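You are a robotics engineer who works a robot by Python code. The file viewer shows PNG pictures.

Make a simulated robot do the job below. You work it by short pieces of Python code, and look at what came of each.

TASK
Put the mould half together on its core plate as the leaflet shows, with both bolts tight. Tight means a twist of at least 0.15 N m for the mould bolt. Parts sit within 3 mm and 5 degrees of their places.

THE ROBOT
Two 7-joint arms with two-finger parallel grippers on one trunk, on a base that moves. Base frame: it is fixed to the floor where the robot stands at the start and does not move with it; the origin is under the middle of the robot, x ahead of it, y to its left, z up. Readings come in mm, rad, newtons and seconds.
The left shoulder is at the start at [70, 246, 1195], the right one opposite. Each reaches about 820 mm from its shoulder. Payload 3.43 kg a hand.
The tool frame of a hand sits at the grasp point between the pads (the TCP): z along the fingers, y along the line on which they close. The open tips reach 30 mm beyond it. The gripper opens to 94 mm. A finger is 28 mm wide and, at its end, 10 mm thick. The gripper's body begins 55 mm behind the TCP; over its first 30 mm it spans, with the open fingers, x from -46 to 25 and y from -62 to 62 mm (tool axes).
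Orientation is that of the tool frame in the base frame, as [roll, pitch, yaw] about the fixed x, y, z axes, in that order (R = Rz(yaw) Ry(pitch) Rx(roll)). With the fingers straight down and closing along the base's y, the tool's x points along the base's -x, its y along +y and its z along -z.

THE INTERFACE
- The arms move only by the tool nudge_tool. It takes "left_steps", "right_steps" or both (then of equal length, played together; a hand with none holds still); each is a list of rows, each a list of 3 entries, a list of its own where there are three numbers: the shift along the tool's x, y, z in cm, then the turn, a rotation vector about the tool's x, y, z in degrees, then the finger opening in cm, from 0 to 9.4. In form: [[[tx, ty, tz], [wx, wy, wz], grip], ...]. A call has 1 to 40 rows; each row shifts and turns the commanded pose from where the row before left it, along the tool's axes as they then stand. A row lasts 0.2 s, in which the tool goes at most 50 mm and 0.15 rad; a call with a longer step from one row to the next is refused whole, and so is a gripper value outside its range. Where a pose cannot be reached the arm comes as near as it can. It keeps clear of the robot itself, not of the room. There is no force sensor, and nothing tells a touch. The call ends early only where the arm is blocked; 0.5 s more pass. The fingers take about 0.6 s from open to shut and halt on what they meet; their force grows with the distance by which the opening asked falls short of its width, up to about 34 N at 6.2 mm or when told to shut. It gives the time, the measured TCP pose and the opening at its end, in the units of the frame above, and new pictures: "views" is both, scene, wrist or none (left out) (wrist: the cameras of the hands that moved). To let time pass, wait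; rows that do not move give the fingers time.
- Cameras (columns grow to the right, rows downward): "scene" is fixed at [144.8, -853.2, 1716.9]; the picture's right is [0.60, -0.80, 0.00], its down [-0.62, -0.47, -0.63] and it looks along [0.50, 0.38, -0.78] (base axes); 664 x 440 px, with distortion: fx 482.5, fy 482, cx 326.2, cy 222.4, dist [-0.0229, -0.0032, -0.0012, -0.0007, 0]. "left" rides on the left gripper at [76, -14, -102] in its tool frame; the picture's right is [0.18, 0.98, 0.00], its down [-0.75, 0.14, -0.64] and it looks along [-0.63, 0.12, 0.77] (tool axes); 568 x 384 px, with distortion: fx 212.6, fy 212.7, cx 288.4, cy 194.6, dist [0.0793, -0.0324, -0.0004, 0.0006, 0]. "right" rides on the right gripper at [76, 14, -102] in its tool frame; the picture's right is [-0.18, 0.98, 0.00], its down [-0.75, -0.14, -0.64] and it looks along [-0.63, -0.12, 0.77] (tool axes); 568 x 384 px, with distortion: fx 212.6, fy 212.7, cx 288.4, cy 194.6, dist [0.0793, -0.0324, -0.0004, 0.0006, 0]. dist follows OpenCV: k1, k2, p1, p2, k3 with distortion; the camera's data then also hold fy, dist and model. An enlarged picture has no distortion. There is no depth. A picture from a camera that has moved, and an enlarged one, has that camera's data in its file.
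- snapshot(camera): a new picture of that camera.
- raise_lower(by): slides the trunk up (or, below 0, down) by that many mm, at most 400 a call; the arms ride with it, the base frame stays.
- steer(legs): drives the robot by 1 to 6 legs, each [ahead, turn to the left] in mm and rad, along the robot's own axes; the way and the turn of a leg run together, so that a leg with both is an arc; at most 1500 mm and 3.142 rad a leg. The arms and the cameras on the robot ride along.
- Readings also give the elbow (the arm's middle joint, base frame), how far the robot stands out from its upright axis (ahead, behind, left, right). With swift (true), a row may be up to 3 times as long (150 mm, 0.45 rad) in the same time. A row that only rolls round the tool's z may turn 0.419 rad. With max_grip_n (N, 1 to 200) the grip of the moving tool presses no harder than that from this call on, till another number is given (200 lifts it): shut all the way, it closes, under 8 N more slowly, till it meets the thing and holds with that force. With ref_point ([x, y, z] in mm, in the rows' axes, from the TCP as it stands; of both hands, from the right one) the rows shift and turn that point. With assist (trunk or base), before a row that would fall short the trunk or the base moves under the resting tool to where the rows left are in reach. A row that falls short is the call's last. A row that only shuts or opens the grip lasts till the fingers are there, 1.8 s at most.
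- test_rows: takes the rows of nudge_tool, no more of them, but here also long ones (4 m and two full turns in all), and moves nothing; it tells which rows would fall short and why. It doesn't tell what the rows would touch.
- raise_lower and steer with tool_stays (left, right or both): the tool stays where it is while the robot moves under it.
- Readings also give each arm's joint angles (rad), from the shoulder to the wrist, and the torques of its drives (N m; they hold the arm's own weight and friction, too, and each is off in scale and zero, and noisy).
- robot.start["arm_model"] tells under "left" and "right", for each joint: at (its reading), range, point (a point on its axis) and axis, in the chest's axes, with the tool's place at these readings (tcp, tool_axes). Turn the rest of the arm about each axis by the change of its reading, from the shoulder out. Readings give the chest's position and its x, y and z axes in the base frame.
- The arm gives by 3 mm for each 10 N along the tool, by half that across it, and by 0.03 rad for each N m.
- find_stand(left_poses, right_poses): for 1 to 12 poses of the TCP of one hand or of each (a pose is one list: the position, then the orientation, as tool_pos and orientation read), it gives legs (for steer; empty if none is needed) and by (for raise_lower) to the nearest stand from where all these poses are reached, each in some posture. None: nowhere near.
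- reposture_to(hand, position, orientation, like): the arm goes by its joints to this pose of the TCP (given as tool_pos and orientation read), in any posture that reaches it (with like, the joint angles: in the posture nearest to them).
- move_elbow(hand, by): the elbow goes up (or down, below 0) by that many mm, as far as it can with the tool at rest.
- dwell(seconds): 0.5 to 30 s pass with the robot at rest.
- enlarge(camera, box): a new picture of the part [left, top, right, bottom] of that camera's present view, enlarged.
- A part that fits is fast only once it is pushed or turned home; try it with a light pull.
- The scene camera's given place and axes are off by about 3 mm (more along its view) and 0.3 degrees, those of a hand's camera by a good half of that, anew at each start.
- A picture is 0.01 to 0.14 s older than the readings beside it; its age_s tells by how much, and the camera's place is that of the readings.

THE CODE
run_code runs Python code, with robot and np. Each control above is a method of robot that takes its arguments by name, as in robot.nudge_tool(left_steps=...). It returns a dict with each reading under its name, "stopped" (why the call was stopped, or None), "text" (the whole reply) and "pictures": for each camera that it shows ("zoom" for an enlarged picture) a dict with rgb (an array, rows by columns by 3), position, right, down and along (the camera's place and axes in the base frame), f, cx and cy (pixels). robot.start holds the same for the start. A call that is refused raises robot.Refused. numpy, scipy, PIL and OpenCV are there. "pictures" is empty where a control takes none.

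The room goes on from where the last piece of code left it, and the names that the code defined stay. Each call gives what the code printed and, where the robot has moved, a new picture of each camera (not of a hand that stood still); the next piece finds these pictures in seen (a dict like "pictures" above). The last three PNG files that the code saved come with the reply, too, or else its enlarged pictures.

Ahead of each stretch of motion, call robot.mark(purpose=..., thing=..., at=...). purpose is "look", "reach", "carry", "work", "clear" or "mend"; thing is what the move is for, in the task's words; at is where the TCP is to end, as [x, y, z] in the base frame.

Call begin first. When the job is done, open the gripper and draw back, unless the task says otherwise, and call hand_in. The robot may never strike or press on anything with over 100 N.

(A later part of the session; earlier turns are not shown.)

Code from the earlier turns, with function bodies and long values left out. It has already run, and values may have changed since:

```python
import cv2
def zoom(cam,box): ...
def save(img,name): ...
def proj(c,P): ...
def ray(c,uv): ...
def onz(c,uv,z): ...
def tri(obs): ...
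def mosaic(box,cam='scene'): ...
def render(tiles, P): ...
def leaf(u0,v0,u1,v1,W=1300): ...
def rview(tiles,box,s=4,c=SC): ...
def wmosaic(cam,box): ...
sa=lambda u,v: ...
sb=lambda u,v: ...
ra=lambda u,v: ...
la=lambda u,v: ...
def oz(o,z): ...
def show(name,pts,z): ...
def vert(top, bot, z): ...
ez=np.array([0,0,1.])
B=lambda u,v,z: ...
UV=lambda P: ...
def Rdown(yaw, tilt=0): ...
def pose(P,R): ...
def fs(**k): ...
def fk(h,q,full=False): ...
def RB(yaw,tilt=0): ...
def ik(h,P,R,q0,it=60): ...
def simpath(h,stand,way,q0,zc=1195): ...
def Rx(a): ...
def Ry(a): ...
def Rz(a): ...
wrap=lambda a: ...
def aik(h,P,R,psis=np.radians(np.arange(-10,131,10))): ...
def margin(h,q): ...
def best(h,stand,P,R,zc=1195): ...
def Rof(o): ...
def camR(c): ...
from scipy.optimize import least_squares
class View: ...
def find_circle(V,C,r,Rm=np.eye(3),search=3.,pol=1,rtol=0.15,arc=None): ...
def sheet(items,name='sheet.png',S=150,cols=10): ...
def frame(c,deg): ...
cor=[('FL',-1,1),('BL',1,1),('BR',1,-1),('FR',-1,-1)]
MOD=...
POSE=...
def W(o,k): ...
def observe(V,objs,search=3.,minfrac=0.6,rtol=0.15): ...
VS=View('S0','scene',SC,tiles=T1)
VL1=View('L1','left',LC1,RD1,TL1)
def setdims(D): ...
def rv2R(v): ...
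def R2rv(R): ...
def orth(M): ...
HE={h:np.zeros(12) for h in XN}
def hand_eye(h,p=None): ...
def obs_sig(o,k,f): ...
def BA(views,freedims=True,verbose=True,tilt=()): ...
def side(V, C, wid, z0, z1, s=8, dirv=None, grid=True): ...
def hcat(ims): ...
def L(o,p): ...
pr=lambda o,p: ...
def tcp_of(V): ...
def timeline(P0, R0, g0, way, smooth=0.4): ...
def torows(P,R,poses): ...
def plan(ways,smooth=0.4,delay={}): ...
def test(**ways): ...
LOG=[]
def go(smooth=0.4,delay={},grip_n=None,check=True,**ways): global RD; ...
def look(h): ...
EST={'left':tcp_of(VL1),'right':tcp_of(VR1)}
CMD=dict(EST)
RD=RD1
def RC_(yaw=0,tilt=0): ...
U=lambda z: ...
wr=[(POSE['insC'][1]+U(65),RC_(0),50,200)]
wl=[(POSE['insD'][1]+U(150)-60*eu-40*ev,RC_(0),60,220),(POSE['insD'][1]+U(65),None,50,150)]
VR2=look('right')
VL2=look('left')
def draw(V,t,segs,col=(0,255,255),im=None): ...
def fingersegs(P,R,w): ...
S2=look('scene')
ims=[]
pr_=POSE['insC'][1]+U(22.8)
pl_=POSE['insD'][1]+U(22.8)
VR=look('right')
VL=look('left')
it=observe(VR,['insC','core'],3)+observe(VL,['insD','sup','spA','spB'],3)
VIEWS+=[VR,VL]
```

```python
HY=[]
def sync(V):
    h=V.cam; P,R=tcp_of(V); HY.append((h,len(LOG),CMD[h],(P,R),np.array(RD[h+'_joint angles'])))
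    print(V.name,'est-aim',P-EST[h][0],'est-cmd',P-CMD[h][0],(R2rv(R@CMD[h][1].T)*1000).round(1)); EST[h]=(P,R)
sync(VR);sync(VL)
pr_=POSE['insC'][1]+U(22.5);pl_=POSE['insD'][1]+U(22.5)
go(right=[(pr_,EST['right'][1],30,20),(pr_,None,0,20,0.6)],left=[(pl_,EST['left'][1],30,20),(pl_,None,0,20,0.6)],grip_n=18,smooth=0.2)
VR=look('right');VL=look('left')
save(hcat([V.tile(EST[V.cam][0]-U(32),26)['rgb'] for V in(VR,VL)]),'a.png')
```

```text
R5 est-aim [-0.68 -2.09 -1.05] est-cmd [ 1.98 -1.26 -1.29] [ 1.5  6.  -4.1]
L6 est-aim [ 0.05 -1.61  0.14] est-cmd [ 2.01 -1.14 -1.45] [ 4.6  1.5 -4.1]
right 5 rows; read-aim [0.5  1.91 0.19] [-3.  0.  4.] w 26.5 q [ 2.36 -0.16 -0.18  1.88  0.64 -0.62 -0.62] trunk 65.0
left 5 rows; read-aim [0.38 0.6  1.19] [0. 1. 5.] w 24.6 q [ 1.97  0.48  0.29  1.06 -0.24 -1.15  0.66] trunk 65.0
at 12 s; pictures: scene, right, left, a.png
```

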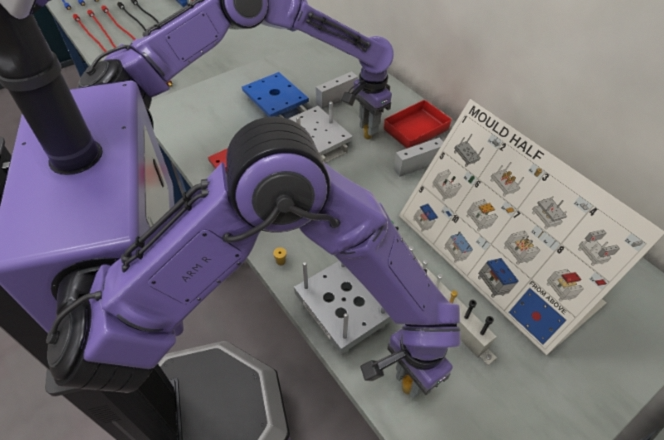

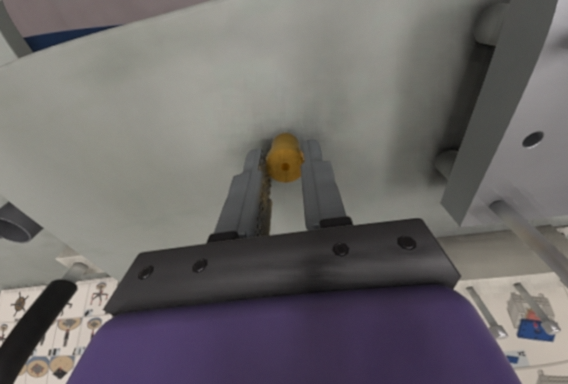

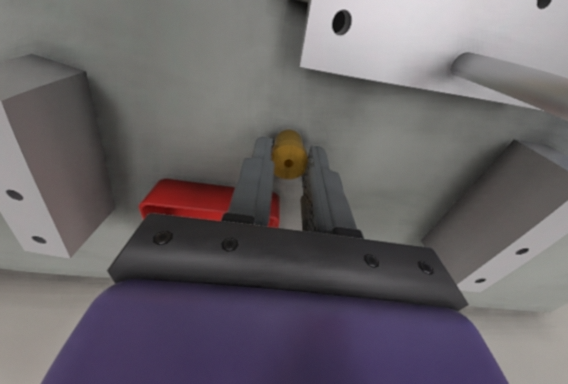

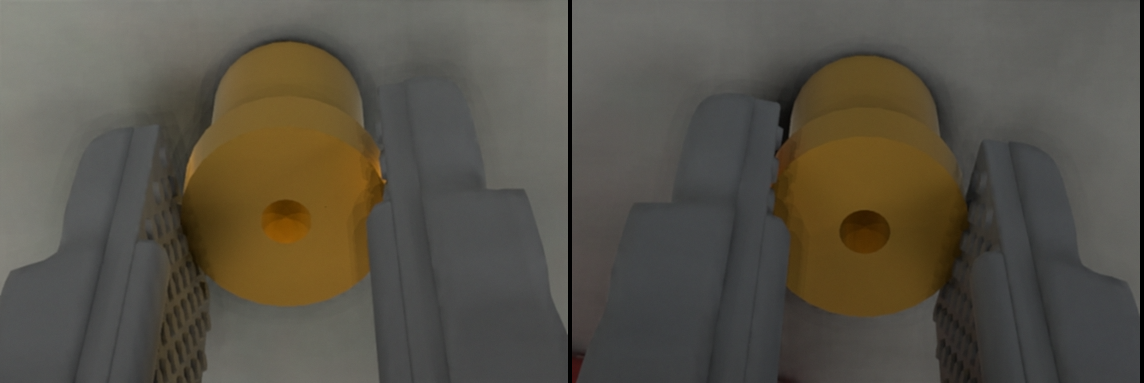

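```python
lib=r'''
def pnp(V,verbose=True,sr=0.0017,st=0.7):
    keys=list(V.obs)
    if not keys: print(V.name,'no features'); return
    Pw=np.array([W(o,k) for o,k in keys]); xy=np.array([V.obs[k]['xy'] for k in keys]); s=np.array([obs_sig(o,k,V.obs[(o,k)]) for o,k in keys])
    s=np.hypot(s,0.05/np.linalg.norm(Pw-V.t,axis=1))
    def un(x): return V.Rp@rv2R(x[:3]*1e-3),V.tp+x[3:]
    def res(x):
        R,t=un(x);Q=(Pw-t)@R; z=((Q[:,:2]/Q[:,2:]-xy)/s[:,None]).ravel()
        return np.r_[np.sign(z)*np.sqrt(8*np.log1p(z*z/8)),x[:3]*1e-3/sr,x[3:]/st]
    so=least_squares(res,np.zeros(6),method='lm'); V.R,V.t=un(so.x); V.cov=np.linalg.inv(so.jac.T@so.jac)
    Q=(Pw-V.t)@V.R; mm=np.linalg.norm(Q[:,:2]/Q[:,2:]-xy,axis=1)*Q[:,2]
    if verbose: print(V.name,'pnp',len(keys),'x',so.x,'sd',np.sqrt(np.diag(V.cov)),'res',{o+'.'+k:round(float(m),2) for (o,k),m in zip(keys,mm)})
def hidden(V,P,extra=()):
    # points hidden by this camera's own gripper (and by extra boxes (R,t,lo,hi))
    boxes=list(extra)
    if V.cam!='scene':
        Pt,Rt=tcp_of(V); w=V.rd[V.cam+'_width']/2+0.6
        boxes+=[(Rt,Pt,(-46,-62,-200),(27,62,-54))]
        for a,b,z0,z1 in((w,w+11,-55,30),(w,w+19,-55,11)): boxes+=[(Rt,Pt,(-14,a,z0),(14,b,z1)),(Rt,Pt,(-14,-b,z0),(14,-a,z1))]
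    hid=np.zeros(len(P),bool)
    for R,t,lo,hi in boxes:
        o=R.T@(V.t-t); d=(P-V.t)@R; d=np.where(np.abs(d)<1e-9,1e-9,d)
        a=(np.array(lo)-o)/d;b=(np.array(hi)-o)/d; t0=np.minimum(a,b).max(1);t1=np.maximum(a,b).min(1)
        hid|=(t0<t1)&(t1>0)&(t0<0.995)
    return hid
def samples(V,M,R,t):
    # M: list of ('c',centre,r,side) ('l',p0,p1) ('s',(x,y),r,z0,z1); local points, tangents, ids
    o=R.T@(V.t-t); Ps=[];Ts=[];I=[]
    for n,m in enumerate(M):
        if m[0]=='c':
            c=np.array(m[1],float);r=m[2]; a0=np.arctan2(o[1]-c[1],o[0]-c[0]); N=int(np.clip(r*8,24,80))
            a={'all':np.linspace(0,2*np.pi,N,endpoint=False),'near':a0+np.linspace(-1.25,1.25,N//2),'far':a0+np.pi+np.linspace(-1.4,1.4,N//2)}[m[3]]
            P=c+r*np.stack([np.cos(a),np.sin(a),0*a],1);T=np.stack([-np.sin(a),np.cos(a),0*a],1)
        elif m[0]=='l':
            a,b=np.array(m[1],float),np.array(m[2],float); Ln=np.linalg.norm(b-a); N=int(np.clip(Ln/2,6,40))
            P=a+np.linspace(1.2/Ln,1-1.2/Ln,N)[:,None]*(b-a);T=np.tile((b-a)/Ln,(N,1))
        else:
            c=np.array(m[1],float);r=m[2]; d=np.linalg.norm(o[:2]-c); a0=np.arctan2(o[1]-c[1],o[0]-c[0])
            if d<r*1.2: continue
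            zs=np.linspace(m[3],m[4],int(np.clip(abs(m[4]-m[3])/1.5,4,30))); P=[]
            for s in(-1,1):
                a=a0+s*np.arccos(r/d); P+=[[c[0]+r*np.cos(a),c[1]+r*np.sin(a),z] for z in zs]
            P=np.array(P);T=np.tile(ez,(len(P),1))
        Ps.append(P);Ts.append(T);I+=[n]*len(P)
    return np.vstack(Ps),np.vstack(Ts),np.array(I)
def measure(V,Pw,Tw,win,extra=(),thr=1.5):
    n=len(Pw); ok=~hidden(V,Pw,extra); xy=np.zeros((n,2));nn=np.zeros((n,2));ff=np.ones(n)
    H,Wd=V.pic['rgb'].shape[:2]; uv0=proj(V.c(),Pw); Q=(Pw-V.t)@V.R
    ok&=(uv0[:,0]>1)&(uv0[:,0]<Wd-2)&(uv0[:,1]>1)&(uv0[:,1]<H-2)&(Q[:,2]>20)&(np.hypot(Q[:,0],Q[:,1])<1.7*Q[:,2])
    def choose():
        sc=np.full((len(V.tiles)+1,n),-1.); 
        for i,t in enumerate(V.tiles):
            uv=proj(V.c(t),Pw);h,w=t['rgb'].shape[:2]; m=np.minimum(np.minimum(uv[:,0],w-uv[:,0]),np.minimum(uv[:,1],h-uv[:,1]))
            sc[i]=np.where(m>win*t['f']/Q[:,2]+4,t['f']/V.pic['f']*1000+np.minimum(m,200),-1)
        return sc.argmax(0),sc.max(0)
    idx,sc=choose(); tried=np.zeros(n,bool)
    while V.live and (ok&(sc<4000)&~tried).any():
        i=np.where(ok&(sc<4000)&~tried)[0][0]; tried|=np.linalg.norm(uv0-uv0[i],axis=1)<12
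        hh=int(round(H/6));ww=int(round(hh*Wd/H)); near=ok&(sc<4000)&(np.abs(uv0-uv0[i])<[ww*.7,hh*.7]).all(1); c=uv0[near].mean(0); c=np.clip(c,uv0[i]-[ww*.3,hh*.25],uv0[i]+[ww*.3,hh*.25])
        a=int(np.clip(c[0]-ww/2,0,Wd-ww));b=int(np.clip(c[1]-hh/2,0,H-hh))
        if not any(t.get('box')==(a,b,ww) for t in V.tiles):
            t=dict(zoom(V.cam,[a,b,a+ww,b+hh]));t['box']=(a,b,ww);V.tiles.append(t); idx,sc=choose()
    ok&=sc>0
    for ti in set(idx[ok]):
        t=V.tiles[ti];k=np.where(ok&(idx==ti))[0]; c=V.c(t)
        if 'sm' not in t: t['sm']=cv2.GaussianBlur(t['rgb'].astype(np.float32),(0,0),0.9)
        uv=proj(c,Pw[k]);tg=proj(c,Pw[k]+0.1*Tw[k])-uv; tg/=np.linalg.norm(tg,axis=1)[:,None]+1e-12; nr=np.stack([-tg[:,1],tg[:,0]],1)
        wp=max(3,win*t['f']/Q[k,2].mean()); ds=np.arange(-wp-1,wp+1.01,0.5); pr=0
        for j in(-2,-1,0,1,2):
            q=(uv[:,None]+ds[None,:,None]*nr[:,None]+j*tg[:,None]).astype(np.float32); pr=pr+cv2.remap(t['sm'],q[...,0],q[...,1],cv2.INTER_CUBIC)/5
        g=np.linalg.norm(pr[:,2:]-pr[:,:-2],axis=2); d=ds[1:-1]
        pk=(g[:,1:-1]>=g[:,2:])&(g[:,1:-1]>=g[:,:-2]); S=np.where(pk,np.sqrt(g[:,1:-1])*np.exp(-(d[1:-1]/wp)**2),0); j=S.argmax(1)+1; a=np.arange(len(k))
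        den=g[a,j-1]-2*g[a,j]+g[a,j+1]; off=d[j]+0.5*np.clip(0.5*(g[a,j-1]-g[a,j+1])/np.minimum(den,-1e-6),-1,1)
        ok[k]=(S.max(1)>0)&(g[a,j]>thr); xy[k]=(uv+off[:,None]*nr-[t['cx'],t['cy']])/t['f']; nn[k]=nr; ff[k]=t['f']
    return ok,xy,nn,ff
def fit_part(Vs,M,R,t,sr=(20,20,20),st=(2,2,2),wins=(1.5,0.7,0.4),extra=(),verbose=True,sig=0.1,RF=None):
    # priors sr (mrad) and st (mm) about the axes RF (default: the part's)
    Vs=Vs if isinstance(Vs,(list,tuple)) else [Vs]; Ms=M if isinstance(M,dict) else {V.name:M for V in Vs}
    x=np.zeros(6); RF=R if RF is None else RF; un=lambda x:(rv2R(RF@x[:3]*1e-3)@R,t+RF@x[3:])
    for win in wins:
        Rc,tc=un(x); D=[]
        for V in Vs:
            P,T,I=samples(V,Ms[V.name],Rc,tc); ok,xy,nn,ff=measure(V,P@Rc.T+tc,T@Rc.T,win,extra); D.append((V,P[ok],xy[ok],nn[ok],I[ok],np.bincount(I,minlength=len(Ms[V.name]))))
        def err(x):
            Rc,tc=un(x);out=[]
            for V,P,xy,nn,I,_ in D:
                Q=(P@Rc.T+tc-V.t)@V.R; out.append(((xy-Q[:,:2]/Q[:,2:])*nn).sum(1)*Q[:,2])
            return out
        sg=max(sig*0.7,win*0.18)
        def res(x):
            z=np.concatenate(err(x))/sg; return np.r_[np.sign(z)*np.sqrt(np.log1p(z*z))*0.6,x/np.r_[sr,st]]
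        so=least_squares(res,x,method='lm'); x=so.x
    Rc,tc=un(x)
    if verbose:
        print('fit x',x,'sd',np.sqrt(np.diag(np.linalg.inv(so.jac.T@so.jac))))
        for (V,P,xy,nn,I,cnt),e in zip(D,err(x)):
            print('  ',V.name,' '.join('%d:%d/%d(%.2f)'%(n,(np.abs(e[I==n])<0.2).sum(),cnt[n],np.median(e[I==n]) if (I==n).any() else 0) for n in range(len(cnt))))
    return Rc,tc
def overlay(V,items,C,rad,S=700,cols=((0,255,255),(255,0,255),(255,255,0),(0,255,0)),gain=1.0,fetch=True,asp=1.0):
    # a view straight at C from the camera, upright, with model edges as dots
    C=np.array(C,float); d=C-V.t; D=np.linalg.norm(d); a=d/D; rt=np.cross(a,ez) if abs(a[2])<0.97 else -V.R[:,0]; rt=rt-a*(a@rt); rt/=np.linalg.norm(rt); dn=np.cross(a,rt)
    Hh=int(S*asp); c=dict(position=V.t,right=rt,down=dn,along=a,f=S/2*D/rad,cx=S/2,cy=Hh/2)
    X,Y=np.meshgrid((np.arange(S)-S/2)/S*2*rad,(np.arange(Hh)-Hh/2)/S*2*rad); P=C+X[...,None]*rt+Y[...,None]*dn
    if V.live and fetch:
        st=max(4,int(S/(2*rad)*D*0.1))
        for p in P[st//2::st,st//2::st].reshape(-1,3):
            if np.dot(p-V.t,V.R[:,2])>20: V.tile(p,D*0.05)
    base=render([V.c()],P); im=render([V.c(t) for t in V.tiles],P); k=im.sum(2)==0; im[k]=base[k]
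    im=np.clip(im*gain,0,255).astype(np.uint8).copy()
    for (M,R,t),col in zip(items,cols):
        Pl,T,I=samples(V,M,R,t); Pw=Pl@R.T+t
        for p in proj(c,Pw[~hidden(V,Pw)]): cv2.circle(im,tuple(int(round(v*16)) for v in p),14,col,-1,cv2.LINE_AA,4)
    return im
def holes(o,keys=None): return [('c',p,r,'all') for k,(p,r) in MOD[o].items() if keys is None or k in keys]
'''
open('lib4.py','w').write(lib); exec(lib)
observe(VR,['core'],3);observe(VL,['sup','spA','spB'],3);pnp(VR);pnp(VL)
# sizes of the insert from the earlier views
for V,o in((VL2,'insD'),(VR2,'insC'),(VS,'insA'),(VS,'insB'),(VL1,'insB')):
    f=find_circle(V,POSE[o][1],13.35,search=1,pol=0,rtol=0.03); print(V.name,o,f['r'],f['frac'],f['C']-POSE[o][1])
INS=[('c',(0,0,0),3.22,'all'),('c',(0,0,0),13.4,'all'),('c',(0,0,-8),13.4,'near'),('c',(0,0,-31),11,'near'),('s',(0,0),11,-30,-12)]
ims=[]
for V,o in((VR,'insC'),(VL,'insD')):
    R,t=fit_part(V,INS,np.eye(3),POSE[o][1],sr=(1,1,1),st=(2,2,0.01))
    ims.append(overlay(V,[(INS,R,t)],t-U(14),24,gain=1.5))
save(hcat(ims),'a.png')
```

```text
R7 pnp 1 x [-0.47 -0.02  0.51  0.56 -0.23  0.38] sd [1.65 1.59 1.65 0.53 0.45 0.52] res {'core.bR': 0.21}
L8 pnp 6 x [ 0.26  1.5  -0.76 -0.14 -0.44 -0.09] sd [0.66 0.28 0.17 0.07 0.09 0.09] res {'sup.hBR': 0.01, 'sup.eBL': 0.02, 'spA.M': 0.02, 'spA.B': 0.03, 'spB.M': 0.01, 'spB.B': 0.01}
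L3 insD 13.443477425800179 0.96875 [-0.03 -0.01  0.  ]
R2 insC 13.478688210959485 0.9895833333333334 [-0.02 -0.02  0.  ]
S0 insA 13.461836773423624 0.9895833333333334 [-0.09 -0.02  0.  ]
S0 insB 13.405538684937403 0.9583333333333334 [-0.07 -0.03  0.  ]
L1 insB 13.467686164773196 1.0 [-0.03 -0.04  0.  ]
fit x [-0.52  0.15  0.   -0.45  0.63  0.  ] sd [0.87 0.84 1.   0.02 0.02 0.01]
   R7 0:25/25(0.01) 1:68/80(0.08) 2:37/40(0.03) 3:28/40(-0.02) 4:14/24(0.07)
fit x [0.44 0.02 0.   0.08 0.29 0.  ] sd [0.86 0.84 1.   0.02 0.02 0.01]
   L8 0:25/25(0.04) 1:57/80(0.06) 2:36/40(0.01) 3:22/40(-0.00) 4:12/24(-0.05)
at 12 s; pictures: a.png
```

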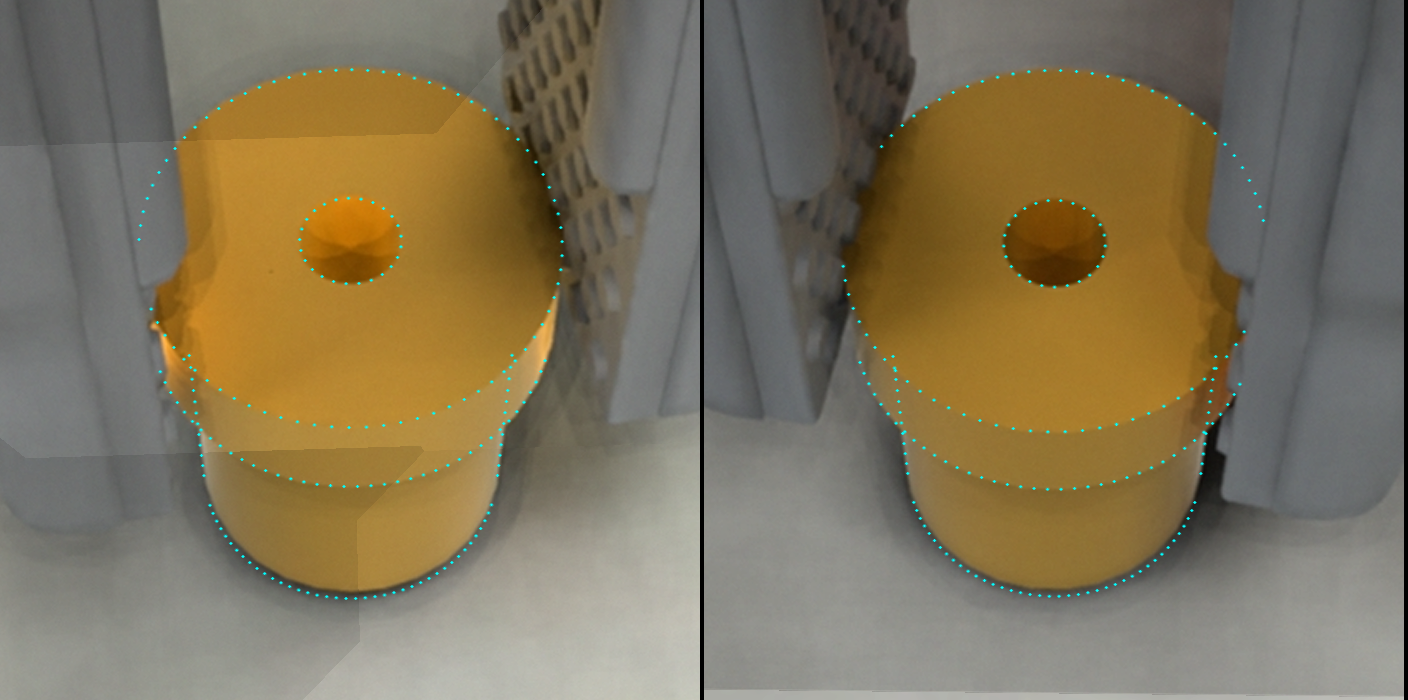

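```python
INS=[('c',(0,0,0),3.25,'all'),('c',(0,0,0),13.5,'all'),('c',(0,0,-8),13.5,'near'),('c',(0,0,-30),11,'near'),('s',(0,0),11,-29,-16)]
HELD={}
def hold(V,R,t):
    P,Rt=tcp_of(V); HELD[V.cam]=(Rt.T@R,Rt.T@(t-P)); print('held',V.cam,HELD[V.cam][1],'axis in tool',(HELD[V.cam][0][:,2]*1000).round(1))
def held(V):
    P,Rt=tcp_of(V); return Rt@HELD[V.cam][0],P+Rt@HELD[V.cam][1]
for V,o in((VR,'insC'),(VL,'insD')):
    R,t=fit_part(V,INS[:3],np.eye(3),POSE[o][1],sr=(1,1,1),st=(2,2,1)); print(t-POSE[o][1]); hold(V,R,t); sync(V)
def aim_axis(h,tgt,R):
    # TCP pose near R that stands the held part upright with its origin at tgt
    a=R@HELD[h][0][:,2]; R=rv2R(np.cross(a,ez))@R
    return tgt-R@HELD[h][1],R
ZC=0.35  # chamfer: the fitted rims lie this much under the core's face
P,R=aim_axis('right',L('core',(21,-20,ZC+32+8)),RC_(0))
wr=[(EST['right'][0]+U(60),None,0,130),(L('core',(12,-125,95)),R,0,200),(P+U(25),R,0,200),(P,R,0,50)]
Pl=L('core',(30,215,110))
wl=[(EST['left'][0]+U(70),None,0,130),(B(1010,-90,1035),None,0,200),(Pl,RC_(-30),0,220)]
robot.mark(purpose='carry',thing='inserts',at=list(map(float,P)))
go(right=wr,left=wl)
VR=look('right');VL=look('left')
it=observe(VR,['core','insB','spr2'],3)+observe(VL,['core','insB','yel','spr2'],3); sheet(it)
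```

```text
fit x [-0.28  0.04 -0.   -0.31  0.59 -0.09] sd [0.98 0.97 1.   0.07 0.05 0.14]
   R7 0:26/26(0.01) 1:66/80(-0.00) 2:38/40(0.01)
[-0.31  0.59 -0.09]
held right [ 0.06 -0.02 23.09] axis in tool [   -0.7    -3.9 -1000. ]
R7 est-aim [-0.23  0.68  0.5 ] est-cmd [ 1.76 -0.58 -0.8 ] [-0.   5.3  0.3]
fit x [ 0.03  0.02  0.    0.29  0.24 -0.26] sd [0.98 0.97 1.   0.08 0.02 0.14]
   L8 0:26/26(0.02) 1:57/80(-0.00) 2:35/40(-0.00)
[ 0.29  0.24 -0.26]
held left [ 0.11  0.34 23.06] axis in tool [   -0.3     3.7 -1000. ]
L8 est-aim [ 0.25 -0.2   0.3 ] est-cmd [ 2.26 -1.33 -1.14] [4.8 2.1 2.1]
right 14 rows; read-aim [ 1.99 -0.55 -0.7 ] [-1.  1. -3.] w 26.5 q [ 2.63 -0.2   0.3   2.    0.21 -0.69  0.16] trunk 65.0
left 14 rows; read-aim [ 1.92  0.74 -0.65] [-4. -3.  1.] w 24.6 q [ 2.75  0.22  0.54  2.28 -0.39 -0.83  0.98] trunk 65.0
at 16 s; pictures: scene, right, left, sheet.png
```

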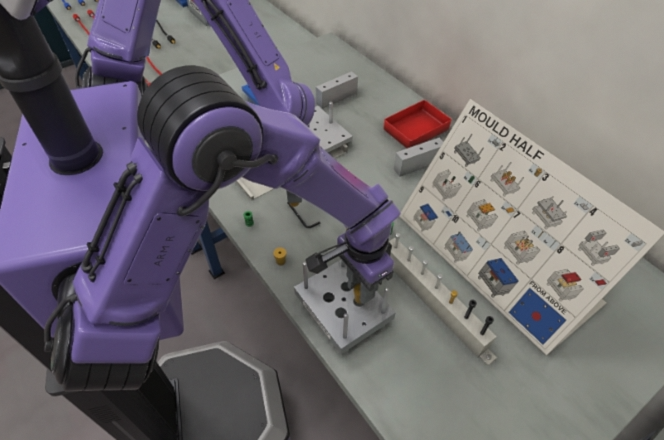

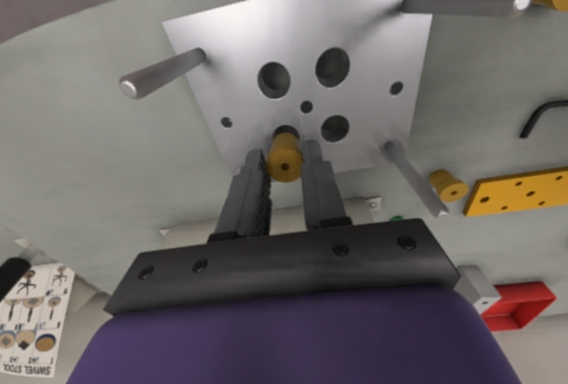

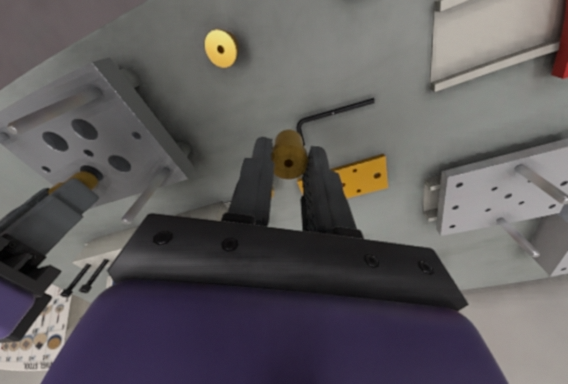

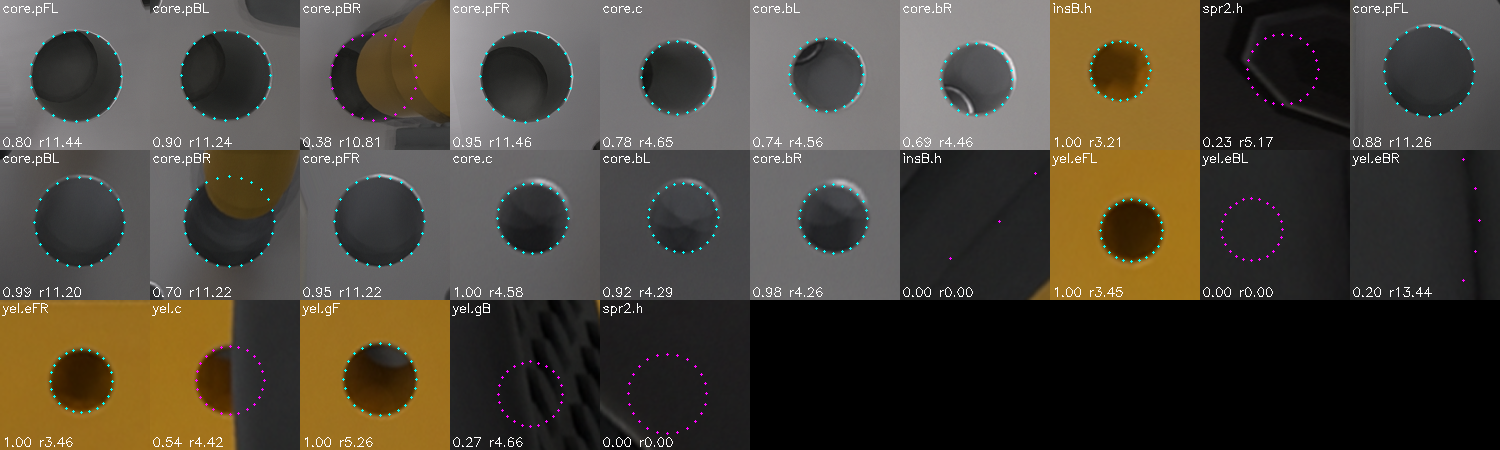

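```python
_observe=observe
def observe(V,objs,search=3.,minfrac=0.6,rtol=0.1,extra=(),skip=()):
    items=[]; H,Wd=V.pic['rgb'].shape[:2]
    for o in objs:
        for k in MOD[o]:
            if o+'.'+k in skip: continue
            P=W(o,k); Q=V.R.T@(P-V.t)
            if Q[2]<30 or np.hypot(Q[0],Q[1])>1.7*Q[2]: continue
            uv=proj(V.c(),P)[0]
            if not(2<uv[0]<Wd-3 and 2<uv[1]<H-3) or hidden(V,P[None],extra)[0]: continue
            f=find_circle(V,P,MOD[o][k][1],POSE[o][0],search,rtol=rtol)
            if f is None: continue
            f['use']=f['ok'] and f['frac']>=minfrac and abs(f['r']/MOD[o][k][1]-1)<0.09
            if f['use']: V.obs[(o,k)]=f
            items.append((o+'.'+k,f))
    return items
for o in MOD:
    for k,(p,r_) in MOD[o].items():
        rs=[V.obs[(o,k)]['r'] for V in VIEWS if (o,k) in V.obs]
        if rs: MOD[o][k]=(p,float(np.median(rs)))
observe(VR,['yel','insA','spB'],2);observe(VL,['sup','insA'],2)
pnp(VR);pnp(VL)
VIEWS+=[VR,VL];BA(VIEWS,freedims=False,verbose=False);print(POSE['core'][1]); print(HE)
def rect(hx,hy,z): 
    c=[(-hx,-hy,z),(hx,-hy,z),(hx,hy,z),(-hx,hy,z)]; return [('l',c[i],c[(i+1)%4]) for i in range(4)]
PIL=[('s',(i*44,j*63),4,8,78) for n,i,j in cor]
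CORE=rect(63,78,0)+PIL
Rc,tc=fit_part([VR,VL,VS],CORE,POSE['core'][0],POSE['core'][1]+U(ZC),sr=(0.3,0.3,5),st=(1,1,1),wins=(1,0.6,0.4))
R,t=held(VR)
R,t=fit_part(VR,INS,R,t,sr=(20,20,1),st=(1,1,0.3))
print('insert vs pocket',Rc.T@(t-tc)-[21,-20,0],'bottom',Rc.T@(t-32*R[:,2]-tc)-[21,-20,0],'axis',R[:,2]*1000)
save(hcat([overlay(VR,[(INS,R,t),([('c',(21,-20,0),11.25,'all')],Rc,tc)],t-U(25),28,gain=1.3),overlay(VL,[(INS,R,t),([('c',(21,-20,0),11.25,'all')],Rc,tc)],t-U(25),28,gain=1.3)]),'a.png')
```

```text
R9 pnp 13 x [ 0.52  1.75  0.32 -0.56 -0.47  0.72] sd [0.99 0.52 0.46 0.16 0.16 0.25] res {'core.pFL': 0.07, 'core.pBL': 0.15, 'core.pFR': 0.06, 'core.c': 0.2, 'core.bL': 0.04, 'core.bR': 0.05, 'insB.h': 0.0, 'yel.eFL': 0.01, 'yel.eBL': 0.0, 'yel.eBR': 0.03, 'yel.eFR': 0.02, 'yel.c': 0.01, 'yel.gB': 0.05}
L10 pnp 20 x [-0.04 -0.91  0.86 -0.41  1.18  0.03] sd [0.7  0.18 0.14 0.13 0.12 0.12] res {'core.pFL': 0.04, 'core.pBL': 0.15, 'core.pBR': 0.03, 'core.pFR': 0.01, 'core.c': 0.03, 'core.bL': 0.07, 'core.bR': 0.06, 'yel.eFL': 0.06, 'yel.eFR': 0.02, 'yel.gF': 0.05, 'sup.hBL': 0.03, 'sup.hBR': 0.02, 'sup.hFR': 0.08, 'sup.eBL': 0.02, 'sup.eBR': 0.04, 'sup.eFR': 0.03, 'sup.c': 0.01, 'sup.bL': 0.04, 'sup.bR': 0.06, 'insA.h': 0.03}
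[ 540.48 -599.24  914.6 ]
{'left': array([-0.03,  1.68, -0.65,  0.24, -0.59, -0.15, -0.66, -1.11,  0.1 ,  0.33,  0.13,  0.11]), 'right': array([ 1.46,  0.52,  0.67,  1.89,  1.9 ,  0.32, -1.85, -0.86, -0.63, -1.59,  1.97,  1.3 ])}
fit x [-0.11  0.34  0.88  0.06 -0.06 -0.36] sd [0.2  0.19 0.11 0.01 0.01 0.03]
   R9 0:16/40(-0.19) 1:12/40(-0.06) 2:13/40(-0.28) 3:0/40(-0.25) 4:23/60(0.00) 5:43/60(-0.07) 6:0/60(0.00) 7:60/60(-0.02)
   L10 0:19/40(-0.01) 1:18/40(-0.08) 2:40/40(-0.09) 3:29/40(0.08) 4:57/60(-0.01) 5:37/60(-0.00) 6:0/60(-0.52) 7:1/60(0.03)
   S0 0:34/40(-0.16) 1:4/40(-0.49) 2:5/40(-0.25) 3:40/40(-0.01) 4:60/60(0.03) 5:59/60(0.09) 6:46/60(-0.01) 7:60/60(-0.01)
fit x [-2.61  1.62  0.   -0.56 -0.44  0.28] sd [1.24 1.25 1.   0.06 0.04 0.11]
   R9 0:26/26(0.02) 1:68/80(0.00) 2:39/40(0.00) 3:40/40(-0.00) 4:10/16(-0.00)
insert vs pocket [ 1.56 -0.04 40.73] bottom [ 1.54 -0.11  8.73] axis [   1.82    2.09 1000.  ]
at 16 s; pictures: a.png
```

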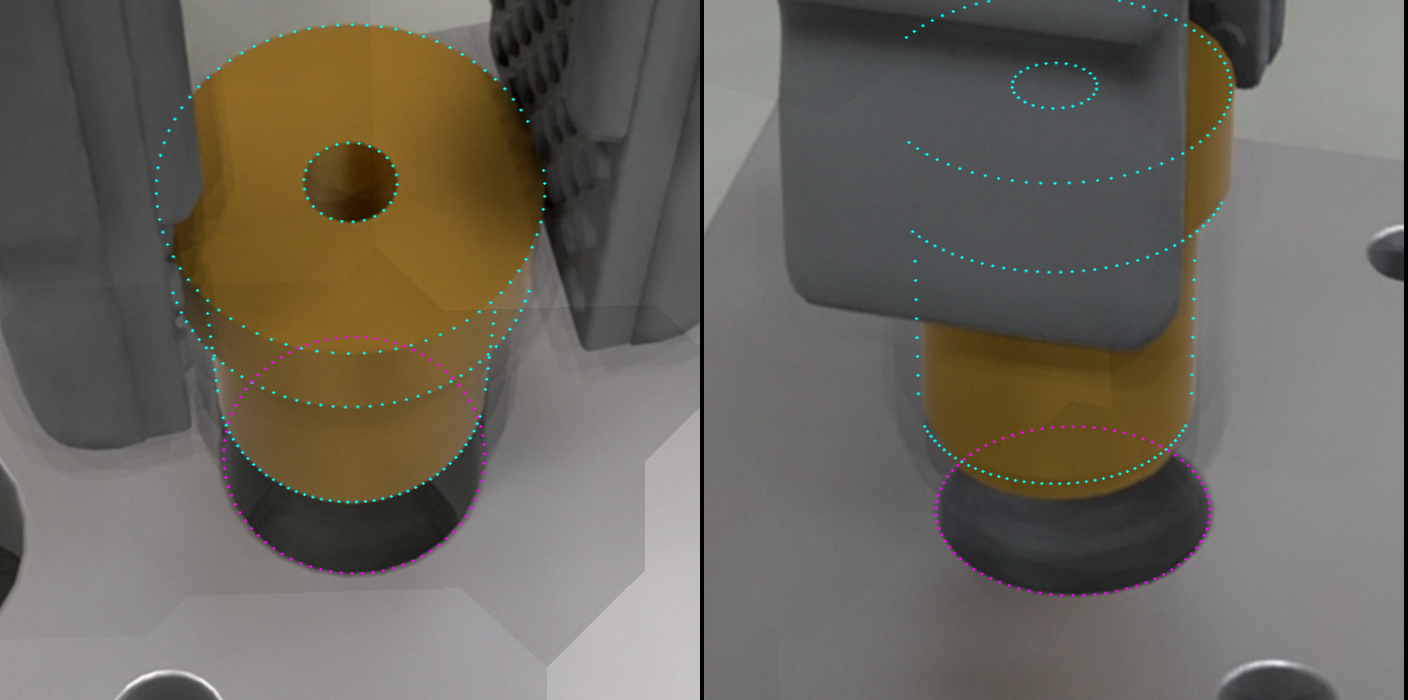

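```python
ZC=0.1
hold(VR,R,t);sync(VR);sync(VL)
P,R=aim_axis('right',L('core',(21,-20,ZC+32+1)),EST['right'][1])
go(right=[(P+U(4),R,0,20),(P,R,0,20)],smooth=0.2)
def check(h,M,tgt,objs,length=32,sr=(20,20,1),show=None,base='core',rad=28,skip=(),extra=()):
    V=look(h); observe(V,objs,2.5,skip=skip,extra=extra); pnp(V)
    R,t=held(V); R,t=fit_part(V,M,R,t,sr=sr,st=(1,1,0.2),wins=(1,0.5,0.4)); hold(V,R,t); sync(V)
    Rc,tc=POSE[base]; print('part top',Rc.T@(t-tc)-tgt,'bottom',Rc.T@(t-length*R[:,2]-tc)-tgt,'axis',Rc.T@R[:,2]*1000)
    im=overlay(V,[(M,R,t)]+([(show,Rc,tc)] if show else []),t-U(length*0.7),rad,gain=1.3); save(im,'a.png')
    return V,R,t
V,R,t=check('right',INS,[21,-20,0],['core','yel','insB'],skip=['core.pBR'],show=[('c',(21,-20,0),11.25,'all')])
```

```text
held right [ 0.45 -0.61 22.81] axis in tool [   -1.4    -0.9 -1000. ]
R9 est-aim [ 1.64 -0.59  0.13] est-cmd [ 3.68 -1.14 -1.02] [ 0.5  5.5 -2.2]
L10 est-aim [ 1.84  1.67 -0.29] est-cmd [ 4.46 -0.99 -0.92] [ 0.7 -0.8  2.5]
right 3 rows; read-aim [-1.57  0.29 -1.61] [-1.  4. -1.] w 26.5 q [ 2.62 -0.2   0.3   2.01  0.2  -0.66  0.15] trunk 65.0
R11 pnp 13 x [-1.06  0.84 -0.66  0.09 -0.32  0.92] sd [0.97 0.52 0.45 0.16 0.15 0.25] res {'core.pFL': 0.26, 'core.pBL': 0.15, 'core.pFR': 0.05, 'core.c': 0.2, 'core.bL': 0.13, 'core.bR': 0.18, 'yel.eFL': 0.02, 'yel.eBL': 0.02, 'yel.eBR': 0.03, 'yel.eFR': 0.03, 'yel.c': 0.02, 'yel.gB': 0.02, 'insB.h': 0.04}
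fit x [-0.35 -2.1   0.   -0.01 -0.02  0.03] sd [1.28 1.24 1.   0.05 0.04 0.1 ]
   R11 0:26/26(0.01) 1:67/80(-0.01) 2:38/40(0.02) 3:40/40(-0.01) 4:11/16(0.01)
held right [ 0.45 -0.64 22.78] axis in tool [    0.7    -1.2 -1000. ]
R11 est-aim [-1.01  0.04 -0.73] est-cmd [ 2.63 -1.1  -1.75] [-1.8  7.3 -1.6]
part top [-0.99 -0.37 32.4 ] bottom [-0.96 -0.45  0.4 ] axis [  -1.12    2.46 1000.  ]
at 17 s; pictures: scene, right, a.png
```

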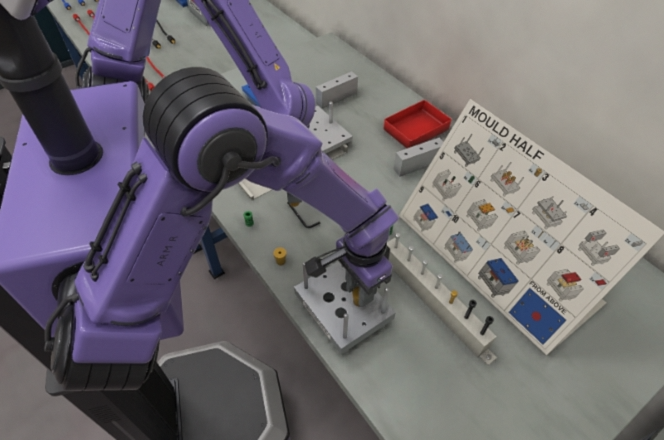

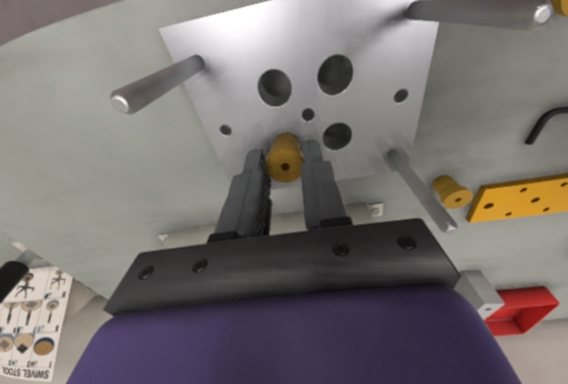

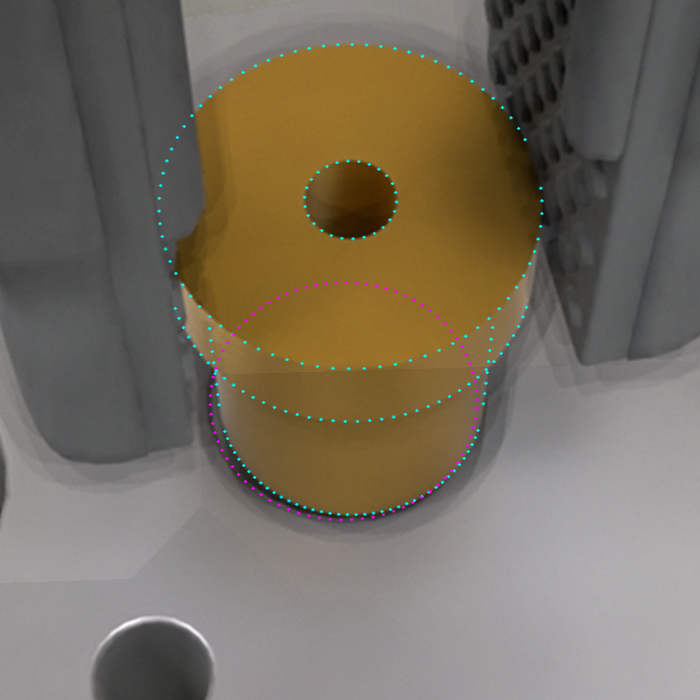

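```python
Rc,tc=POSE['core']
P0,R0=EST['right']; P1=P0+Rc@np.array([0.55,0.3,0])
go(right=[(P1,R0,0,5),(P1-U(4),R0,0,12),(P1-U(24.2),R0,0,35)],smooth=0.2)
V,R,t=check('right',INS[:3],[21,-20,0],['core','yel','insB'],skip=['core.pBR'],show=[('c',(21,-20,0),13.5,'near')],length=8,sr=(5,5,1))
print(RD['right_joint torques'],LOG[-2]['right_joint torques'])
```

```text
right 7 rows; read-aim [ 1.43 -0.46  6.12] [  1. -14.   6.] w 24.7 q [ 2.56 -0.21  0.29  2.    0.18 -0.6   0.13] trunk 65.0
R12 pnp 11 x [ 0.26 -1.1   1.3   0.5   0.23  0.11] sd [1.14 0.71 0.61 0.15 0.19 0.3 ] res {'core.pFL': 0.06, 'core.pBL': 0.14, 'core.pFR': 0.03, 'core.c': 0.2, 'core.bL': 0.11, 'core.bR': 0.13, 'yel.eFL': 0.02, 'yel.eBL': 0.03, 'yel.eBR': 0.03, 'yel.c': 0.01, 'yel.gB': 0.01}
fit x [-0.28  0.41  0.   -0.27  0.09 -0.01] sd [4.84 4.65 1.   0.09 0.09 0.18]
   R12 0:3/26(-0.12) 1:12/80(0.00) 2:16/40(-0.01)
held right [ 0.73 -0.64 22.79] axis in tool [    0.4    -0.8 -1000. ]
R12 est-aim [ 1.35 -0.76  6.03] est-cmd [ 3.81 -1.9   4.27] [-0.6 -5.4  2.6]
part top [ 1.07 -0.25 14.21] bottom [ 1.17 -0.23  6.21] axis [-12.54  -2.31 999.92]
[6.83, 2.37, 0.24, -0.52, -0.19, -0.66, -0.13] [12.64, 3.71, 0.32, -4.44, -0.07, 0.07, -0.11]
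at 19 s; pictures: scene, right, a.png
```

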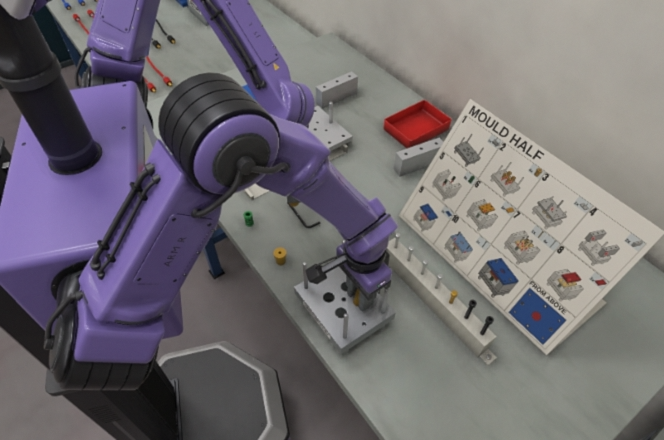

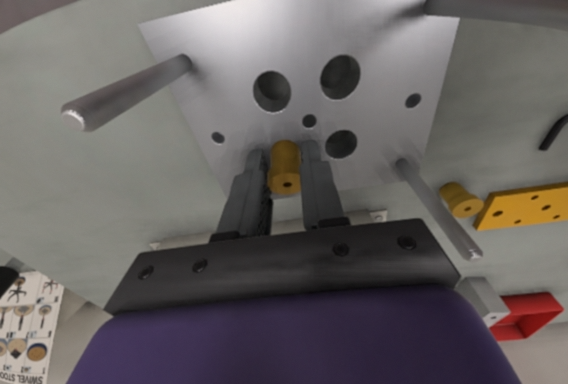

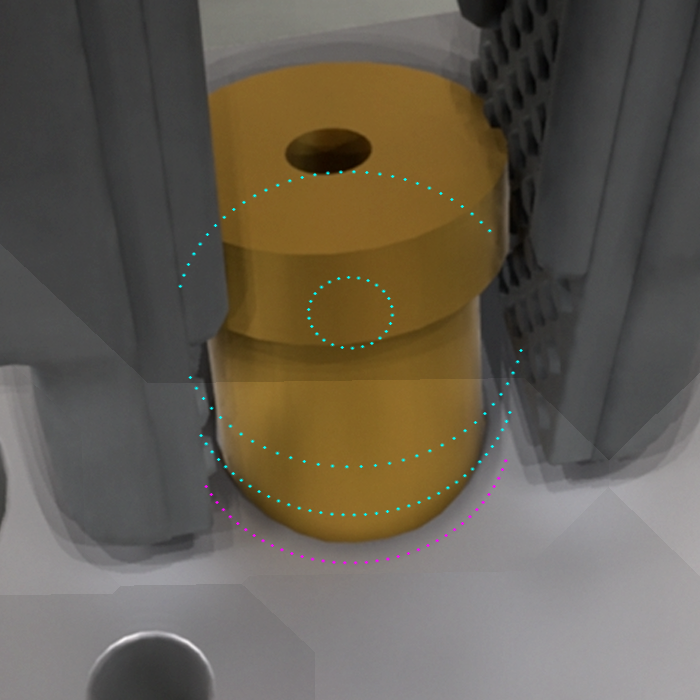

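```python
VR=V;VL=look('left');observe(VL,['core','sup','yel','insA'],3);pnp(VL)
Rc,tc=POSE['core']
bestf=None
for ang in(20,25,30):
    R=Rc@Ry(np.radians(ang))
    # near bottom edge on the front rim
    t=L('core',(21-11.5,-20,0))-R@np.array([-10.5,0,-32])
    f=find_circle(VR,t,3.25,R,search=6); print(ang,f['frac'],f['r'],Rc.T@(f['C']-tc))
    if bestf is None or f['frac']>bestf[0]: bestf=(f['frac'],R,f['C'])
R,t=fit_part(VR,INS,bestf[1],bestf[2],sr=(60,100,1),st=(2,2,2),wins=(2,1.5,0.8,0.4))
print(Rc.T@(t-tc),Rc.T@R[:,2],Rc.T@(t-32*R[:,2]-tc))
pk=[('c',(21,-20,0),11.25,'all')]
save(hcat([overlay(VR,[(INS,R,t),(pk,Rc,tc)],t-U(15),28,gain=1.3),overlay(VL,[(INS,R,t),(pk,Rc,tc)],t-U(15),32,gain=1.3)]),'a.png')
```

```text
L13 pnp 19 x [ 0.65 -0.41 -0.13  0.1   0.28 -0.2 ] sd [0.69 0.18 0.14 0.13 0.12 0.12] res {'core.pFL': 0.03, 'core.pBL': 0.14, 'core.pFR': 0.02, 'core.c': 0.01, 'core.bL': 0.01, 'core.bR': 0.04, 'sup.hBL': 0.02, 'sup.hBR': 0.04, 'sup.hFR': 0.05, 'sup.eBL': 0.01, 'sup.eBR': 0.03, 'sup.eFR': 0.03, 'sup.c': 0.02, 'sup.bL': 0.01, 'sup.bR': 0.03, 'yel.eFL': 0.04, 'yel.eFR': 0.02, 'yel.gF': 0.04, 'insA.h': 0.01}
20 1.0 3.1321208464020467 [ 27.78 -19.77  27.4 ]
25 0.4895833333333333 3.259424952638471 [ 28.39 -19.9   26.5 ]
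30 0.3854166666666667 3.1987362981243277 [ 29.74 -20.07  25.26]
fit x [ 6.63 11.88 -0.    3.35 -0.47 -2.17] sd [1.77 1.44 1.   0.11 0.03 0.08]
   R12 0:26/26(-0.01) 1:50/80(-0.01) 2:33/40(-0.00) 3:20/40(-0.03) 4:13/16(0.01)
[ 30.18 -20.24  24.21] [ 0.35 -0.01  0.94] [ 18.88 -20.02  -5.72]
at 19 s; pictures: a.png
```

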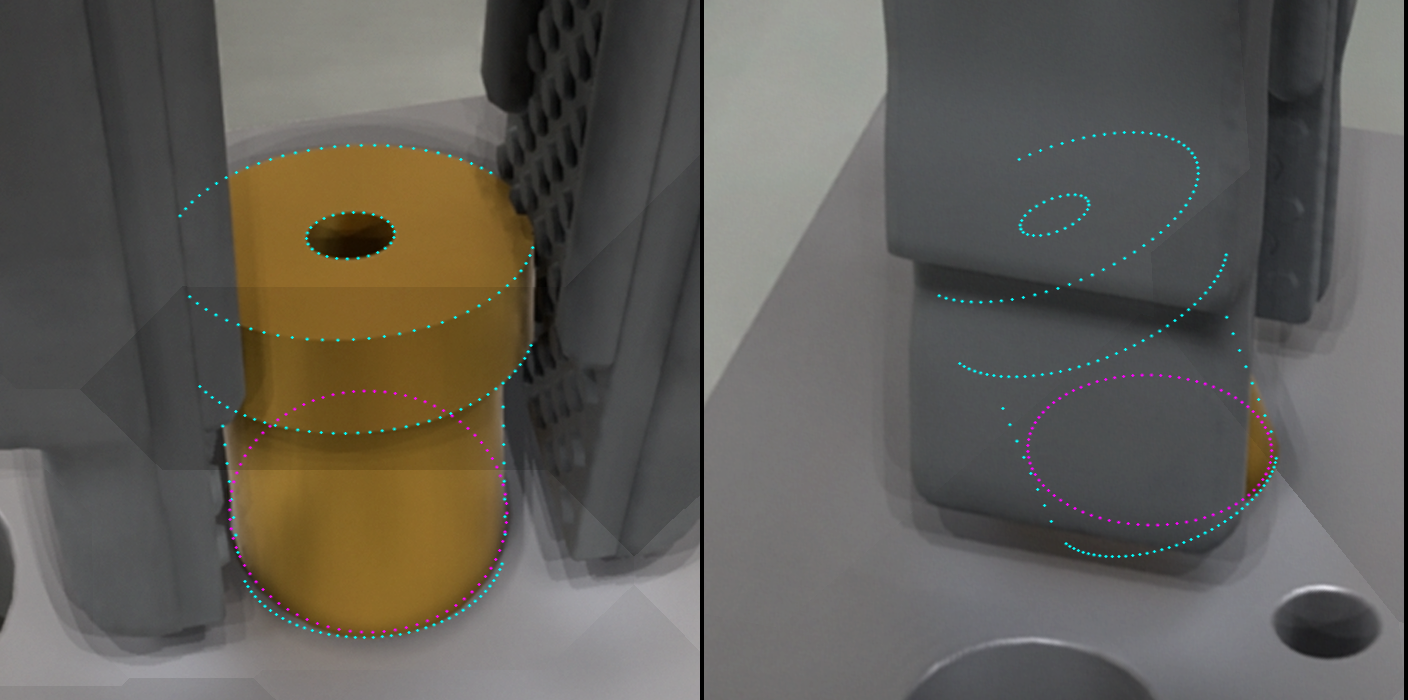

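```python
hold(VR,R,t)
P0,R0=EST['right']
robot.mark(purpose='mend',thing='insert',at=list(map(float,P0+Rc@np.array([-7.5,0,0]))))
go(right=[(P0+Rc@np.array([0,0,4.2]),R0,0,15),(P0+Rc@np.array([-7.3,0,6]),R0,0,8)],smooth=0.2)
V=look('right');observe(V,['core','yel'],6,skip=['core.pBR']);pnp(V);sync(V)
def refind(V,M,C,Rs,r,search=8):
    b=None
    for R in Rs:
        f=find_circle(V,C,r,R,search=search)
        if b is None or f['frac']>b[0]: b=(f['frac'],R,f['C'])
    return fit_part(V,M,b[1],b[2],sr=(60,100,1),st=(2,2,2),wins=(2,1.5,0.8,0.4))
R,t=refind(V,INS,L('core',(22,-20,25)),[Rc@Ry(np.radians(a)) for a in(0,7,14,20)],3.25)
print(Rc.T@(t-tc),Rc.T@R[:,2],Rc.T@(t-32*R[:,2]-tc),'tcp',Rc.T@(EST['right'][0]-tc),RD['right_joint torques'])
save(overlay(V,[(INS,R,t),(pk,Rc,tc)],t-U(15),28,gain=1.3),'a.png')
```

```text
held right [-7.5  -0.63 12.88] axis in tool [-364.4   -6.3 -931.2]
right 8 rows; read-aim [ 1.5   0.39 -2.91] [-1. -2. -0.] w 24.7 q [ 2.59 -0.21  0.29  2.03  0.18 -0.59  0.13] trunk 65.0
R14 pnp 9 x [-0.34  0.1  -0.08  0.82 -0.04 -0.23] sd [1.21 0.75 0.63 0.16 0.21 0.3 ] res {'core.pFL': 0.1, 'core.pBL': 0.09, 'core.pFR': 0.11, 'core.c': 0.12, 'core.bR': 0.08, 'yel.eFL': 0.02, 'yel.eBL': 0.02, 'yel.eBR': 0.04, 'yel.c': 0.01}
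R14 est-aim [ 2.25 -0.58 -3.42] est-cmd [ 6.02 -2.5   0.82] [-1.9 -6.4  2.5]
fit x [  0.69 -52.81   0.    -3.97   0.57   3.12] sd [1.87 1.43 1.   0.1  0.03 0.09]
   R14 0:26/26(0.00) 1:51/80(-0.01) 2:31/40(0.01) 3:30/40(-0.02) 4:13/16(-0.00)
[ 25.23 -20.07  27.41] [ 0.19 -0.    0.98] [ 19.14 -20.05  -4.01] tcp [ 17.54 -19.49  39.59] [9.17, 3.15, 0.66, 0.39, -0.09, -1.2, -0.11]
at 21 s; pictures: scene, right, a.png
```

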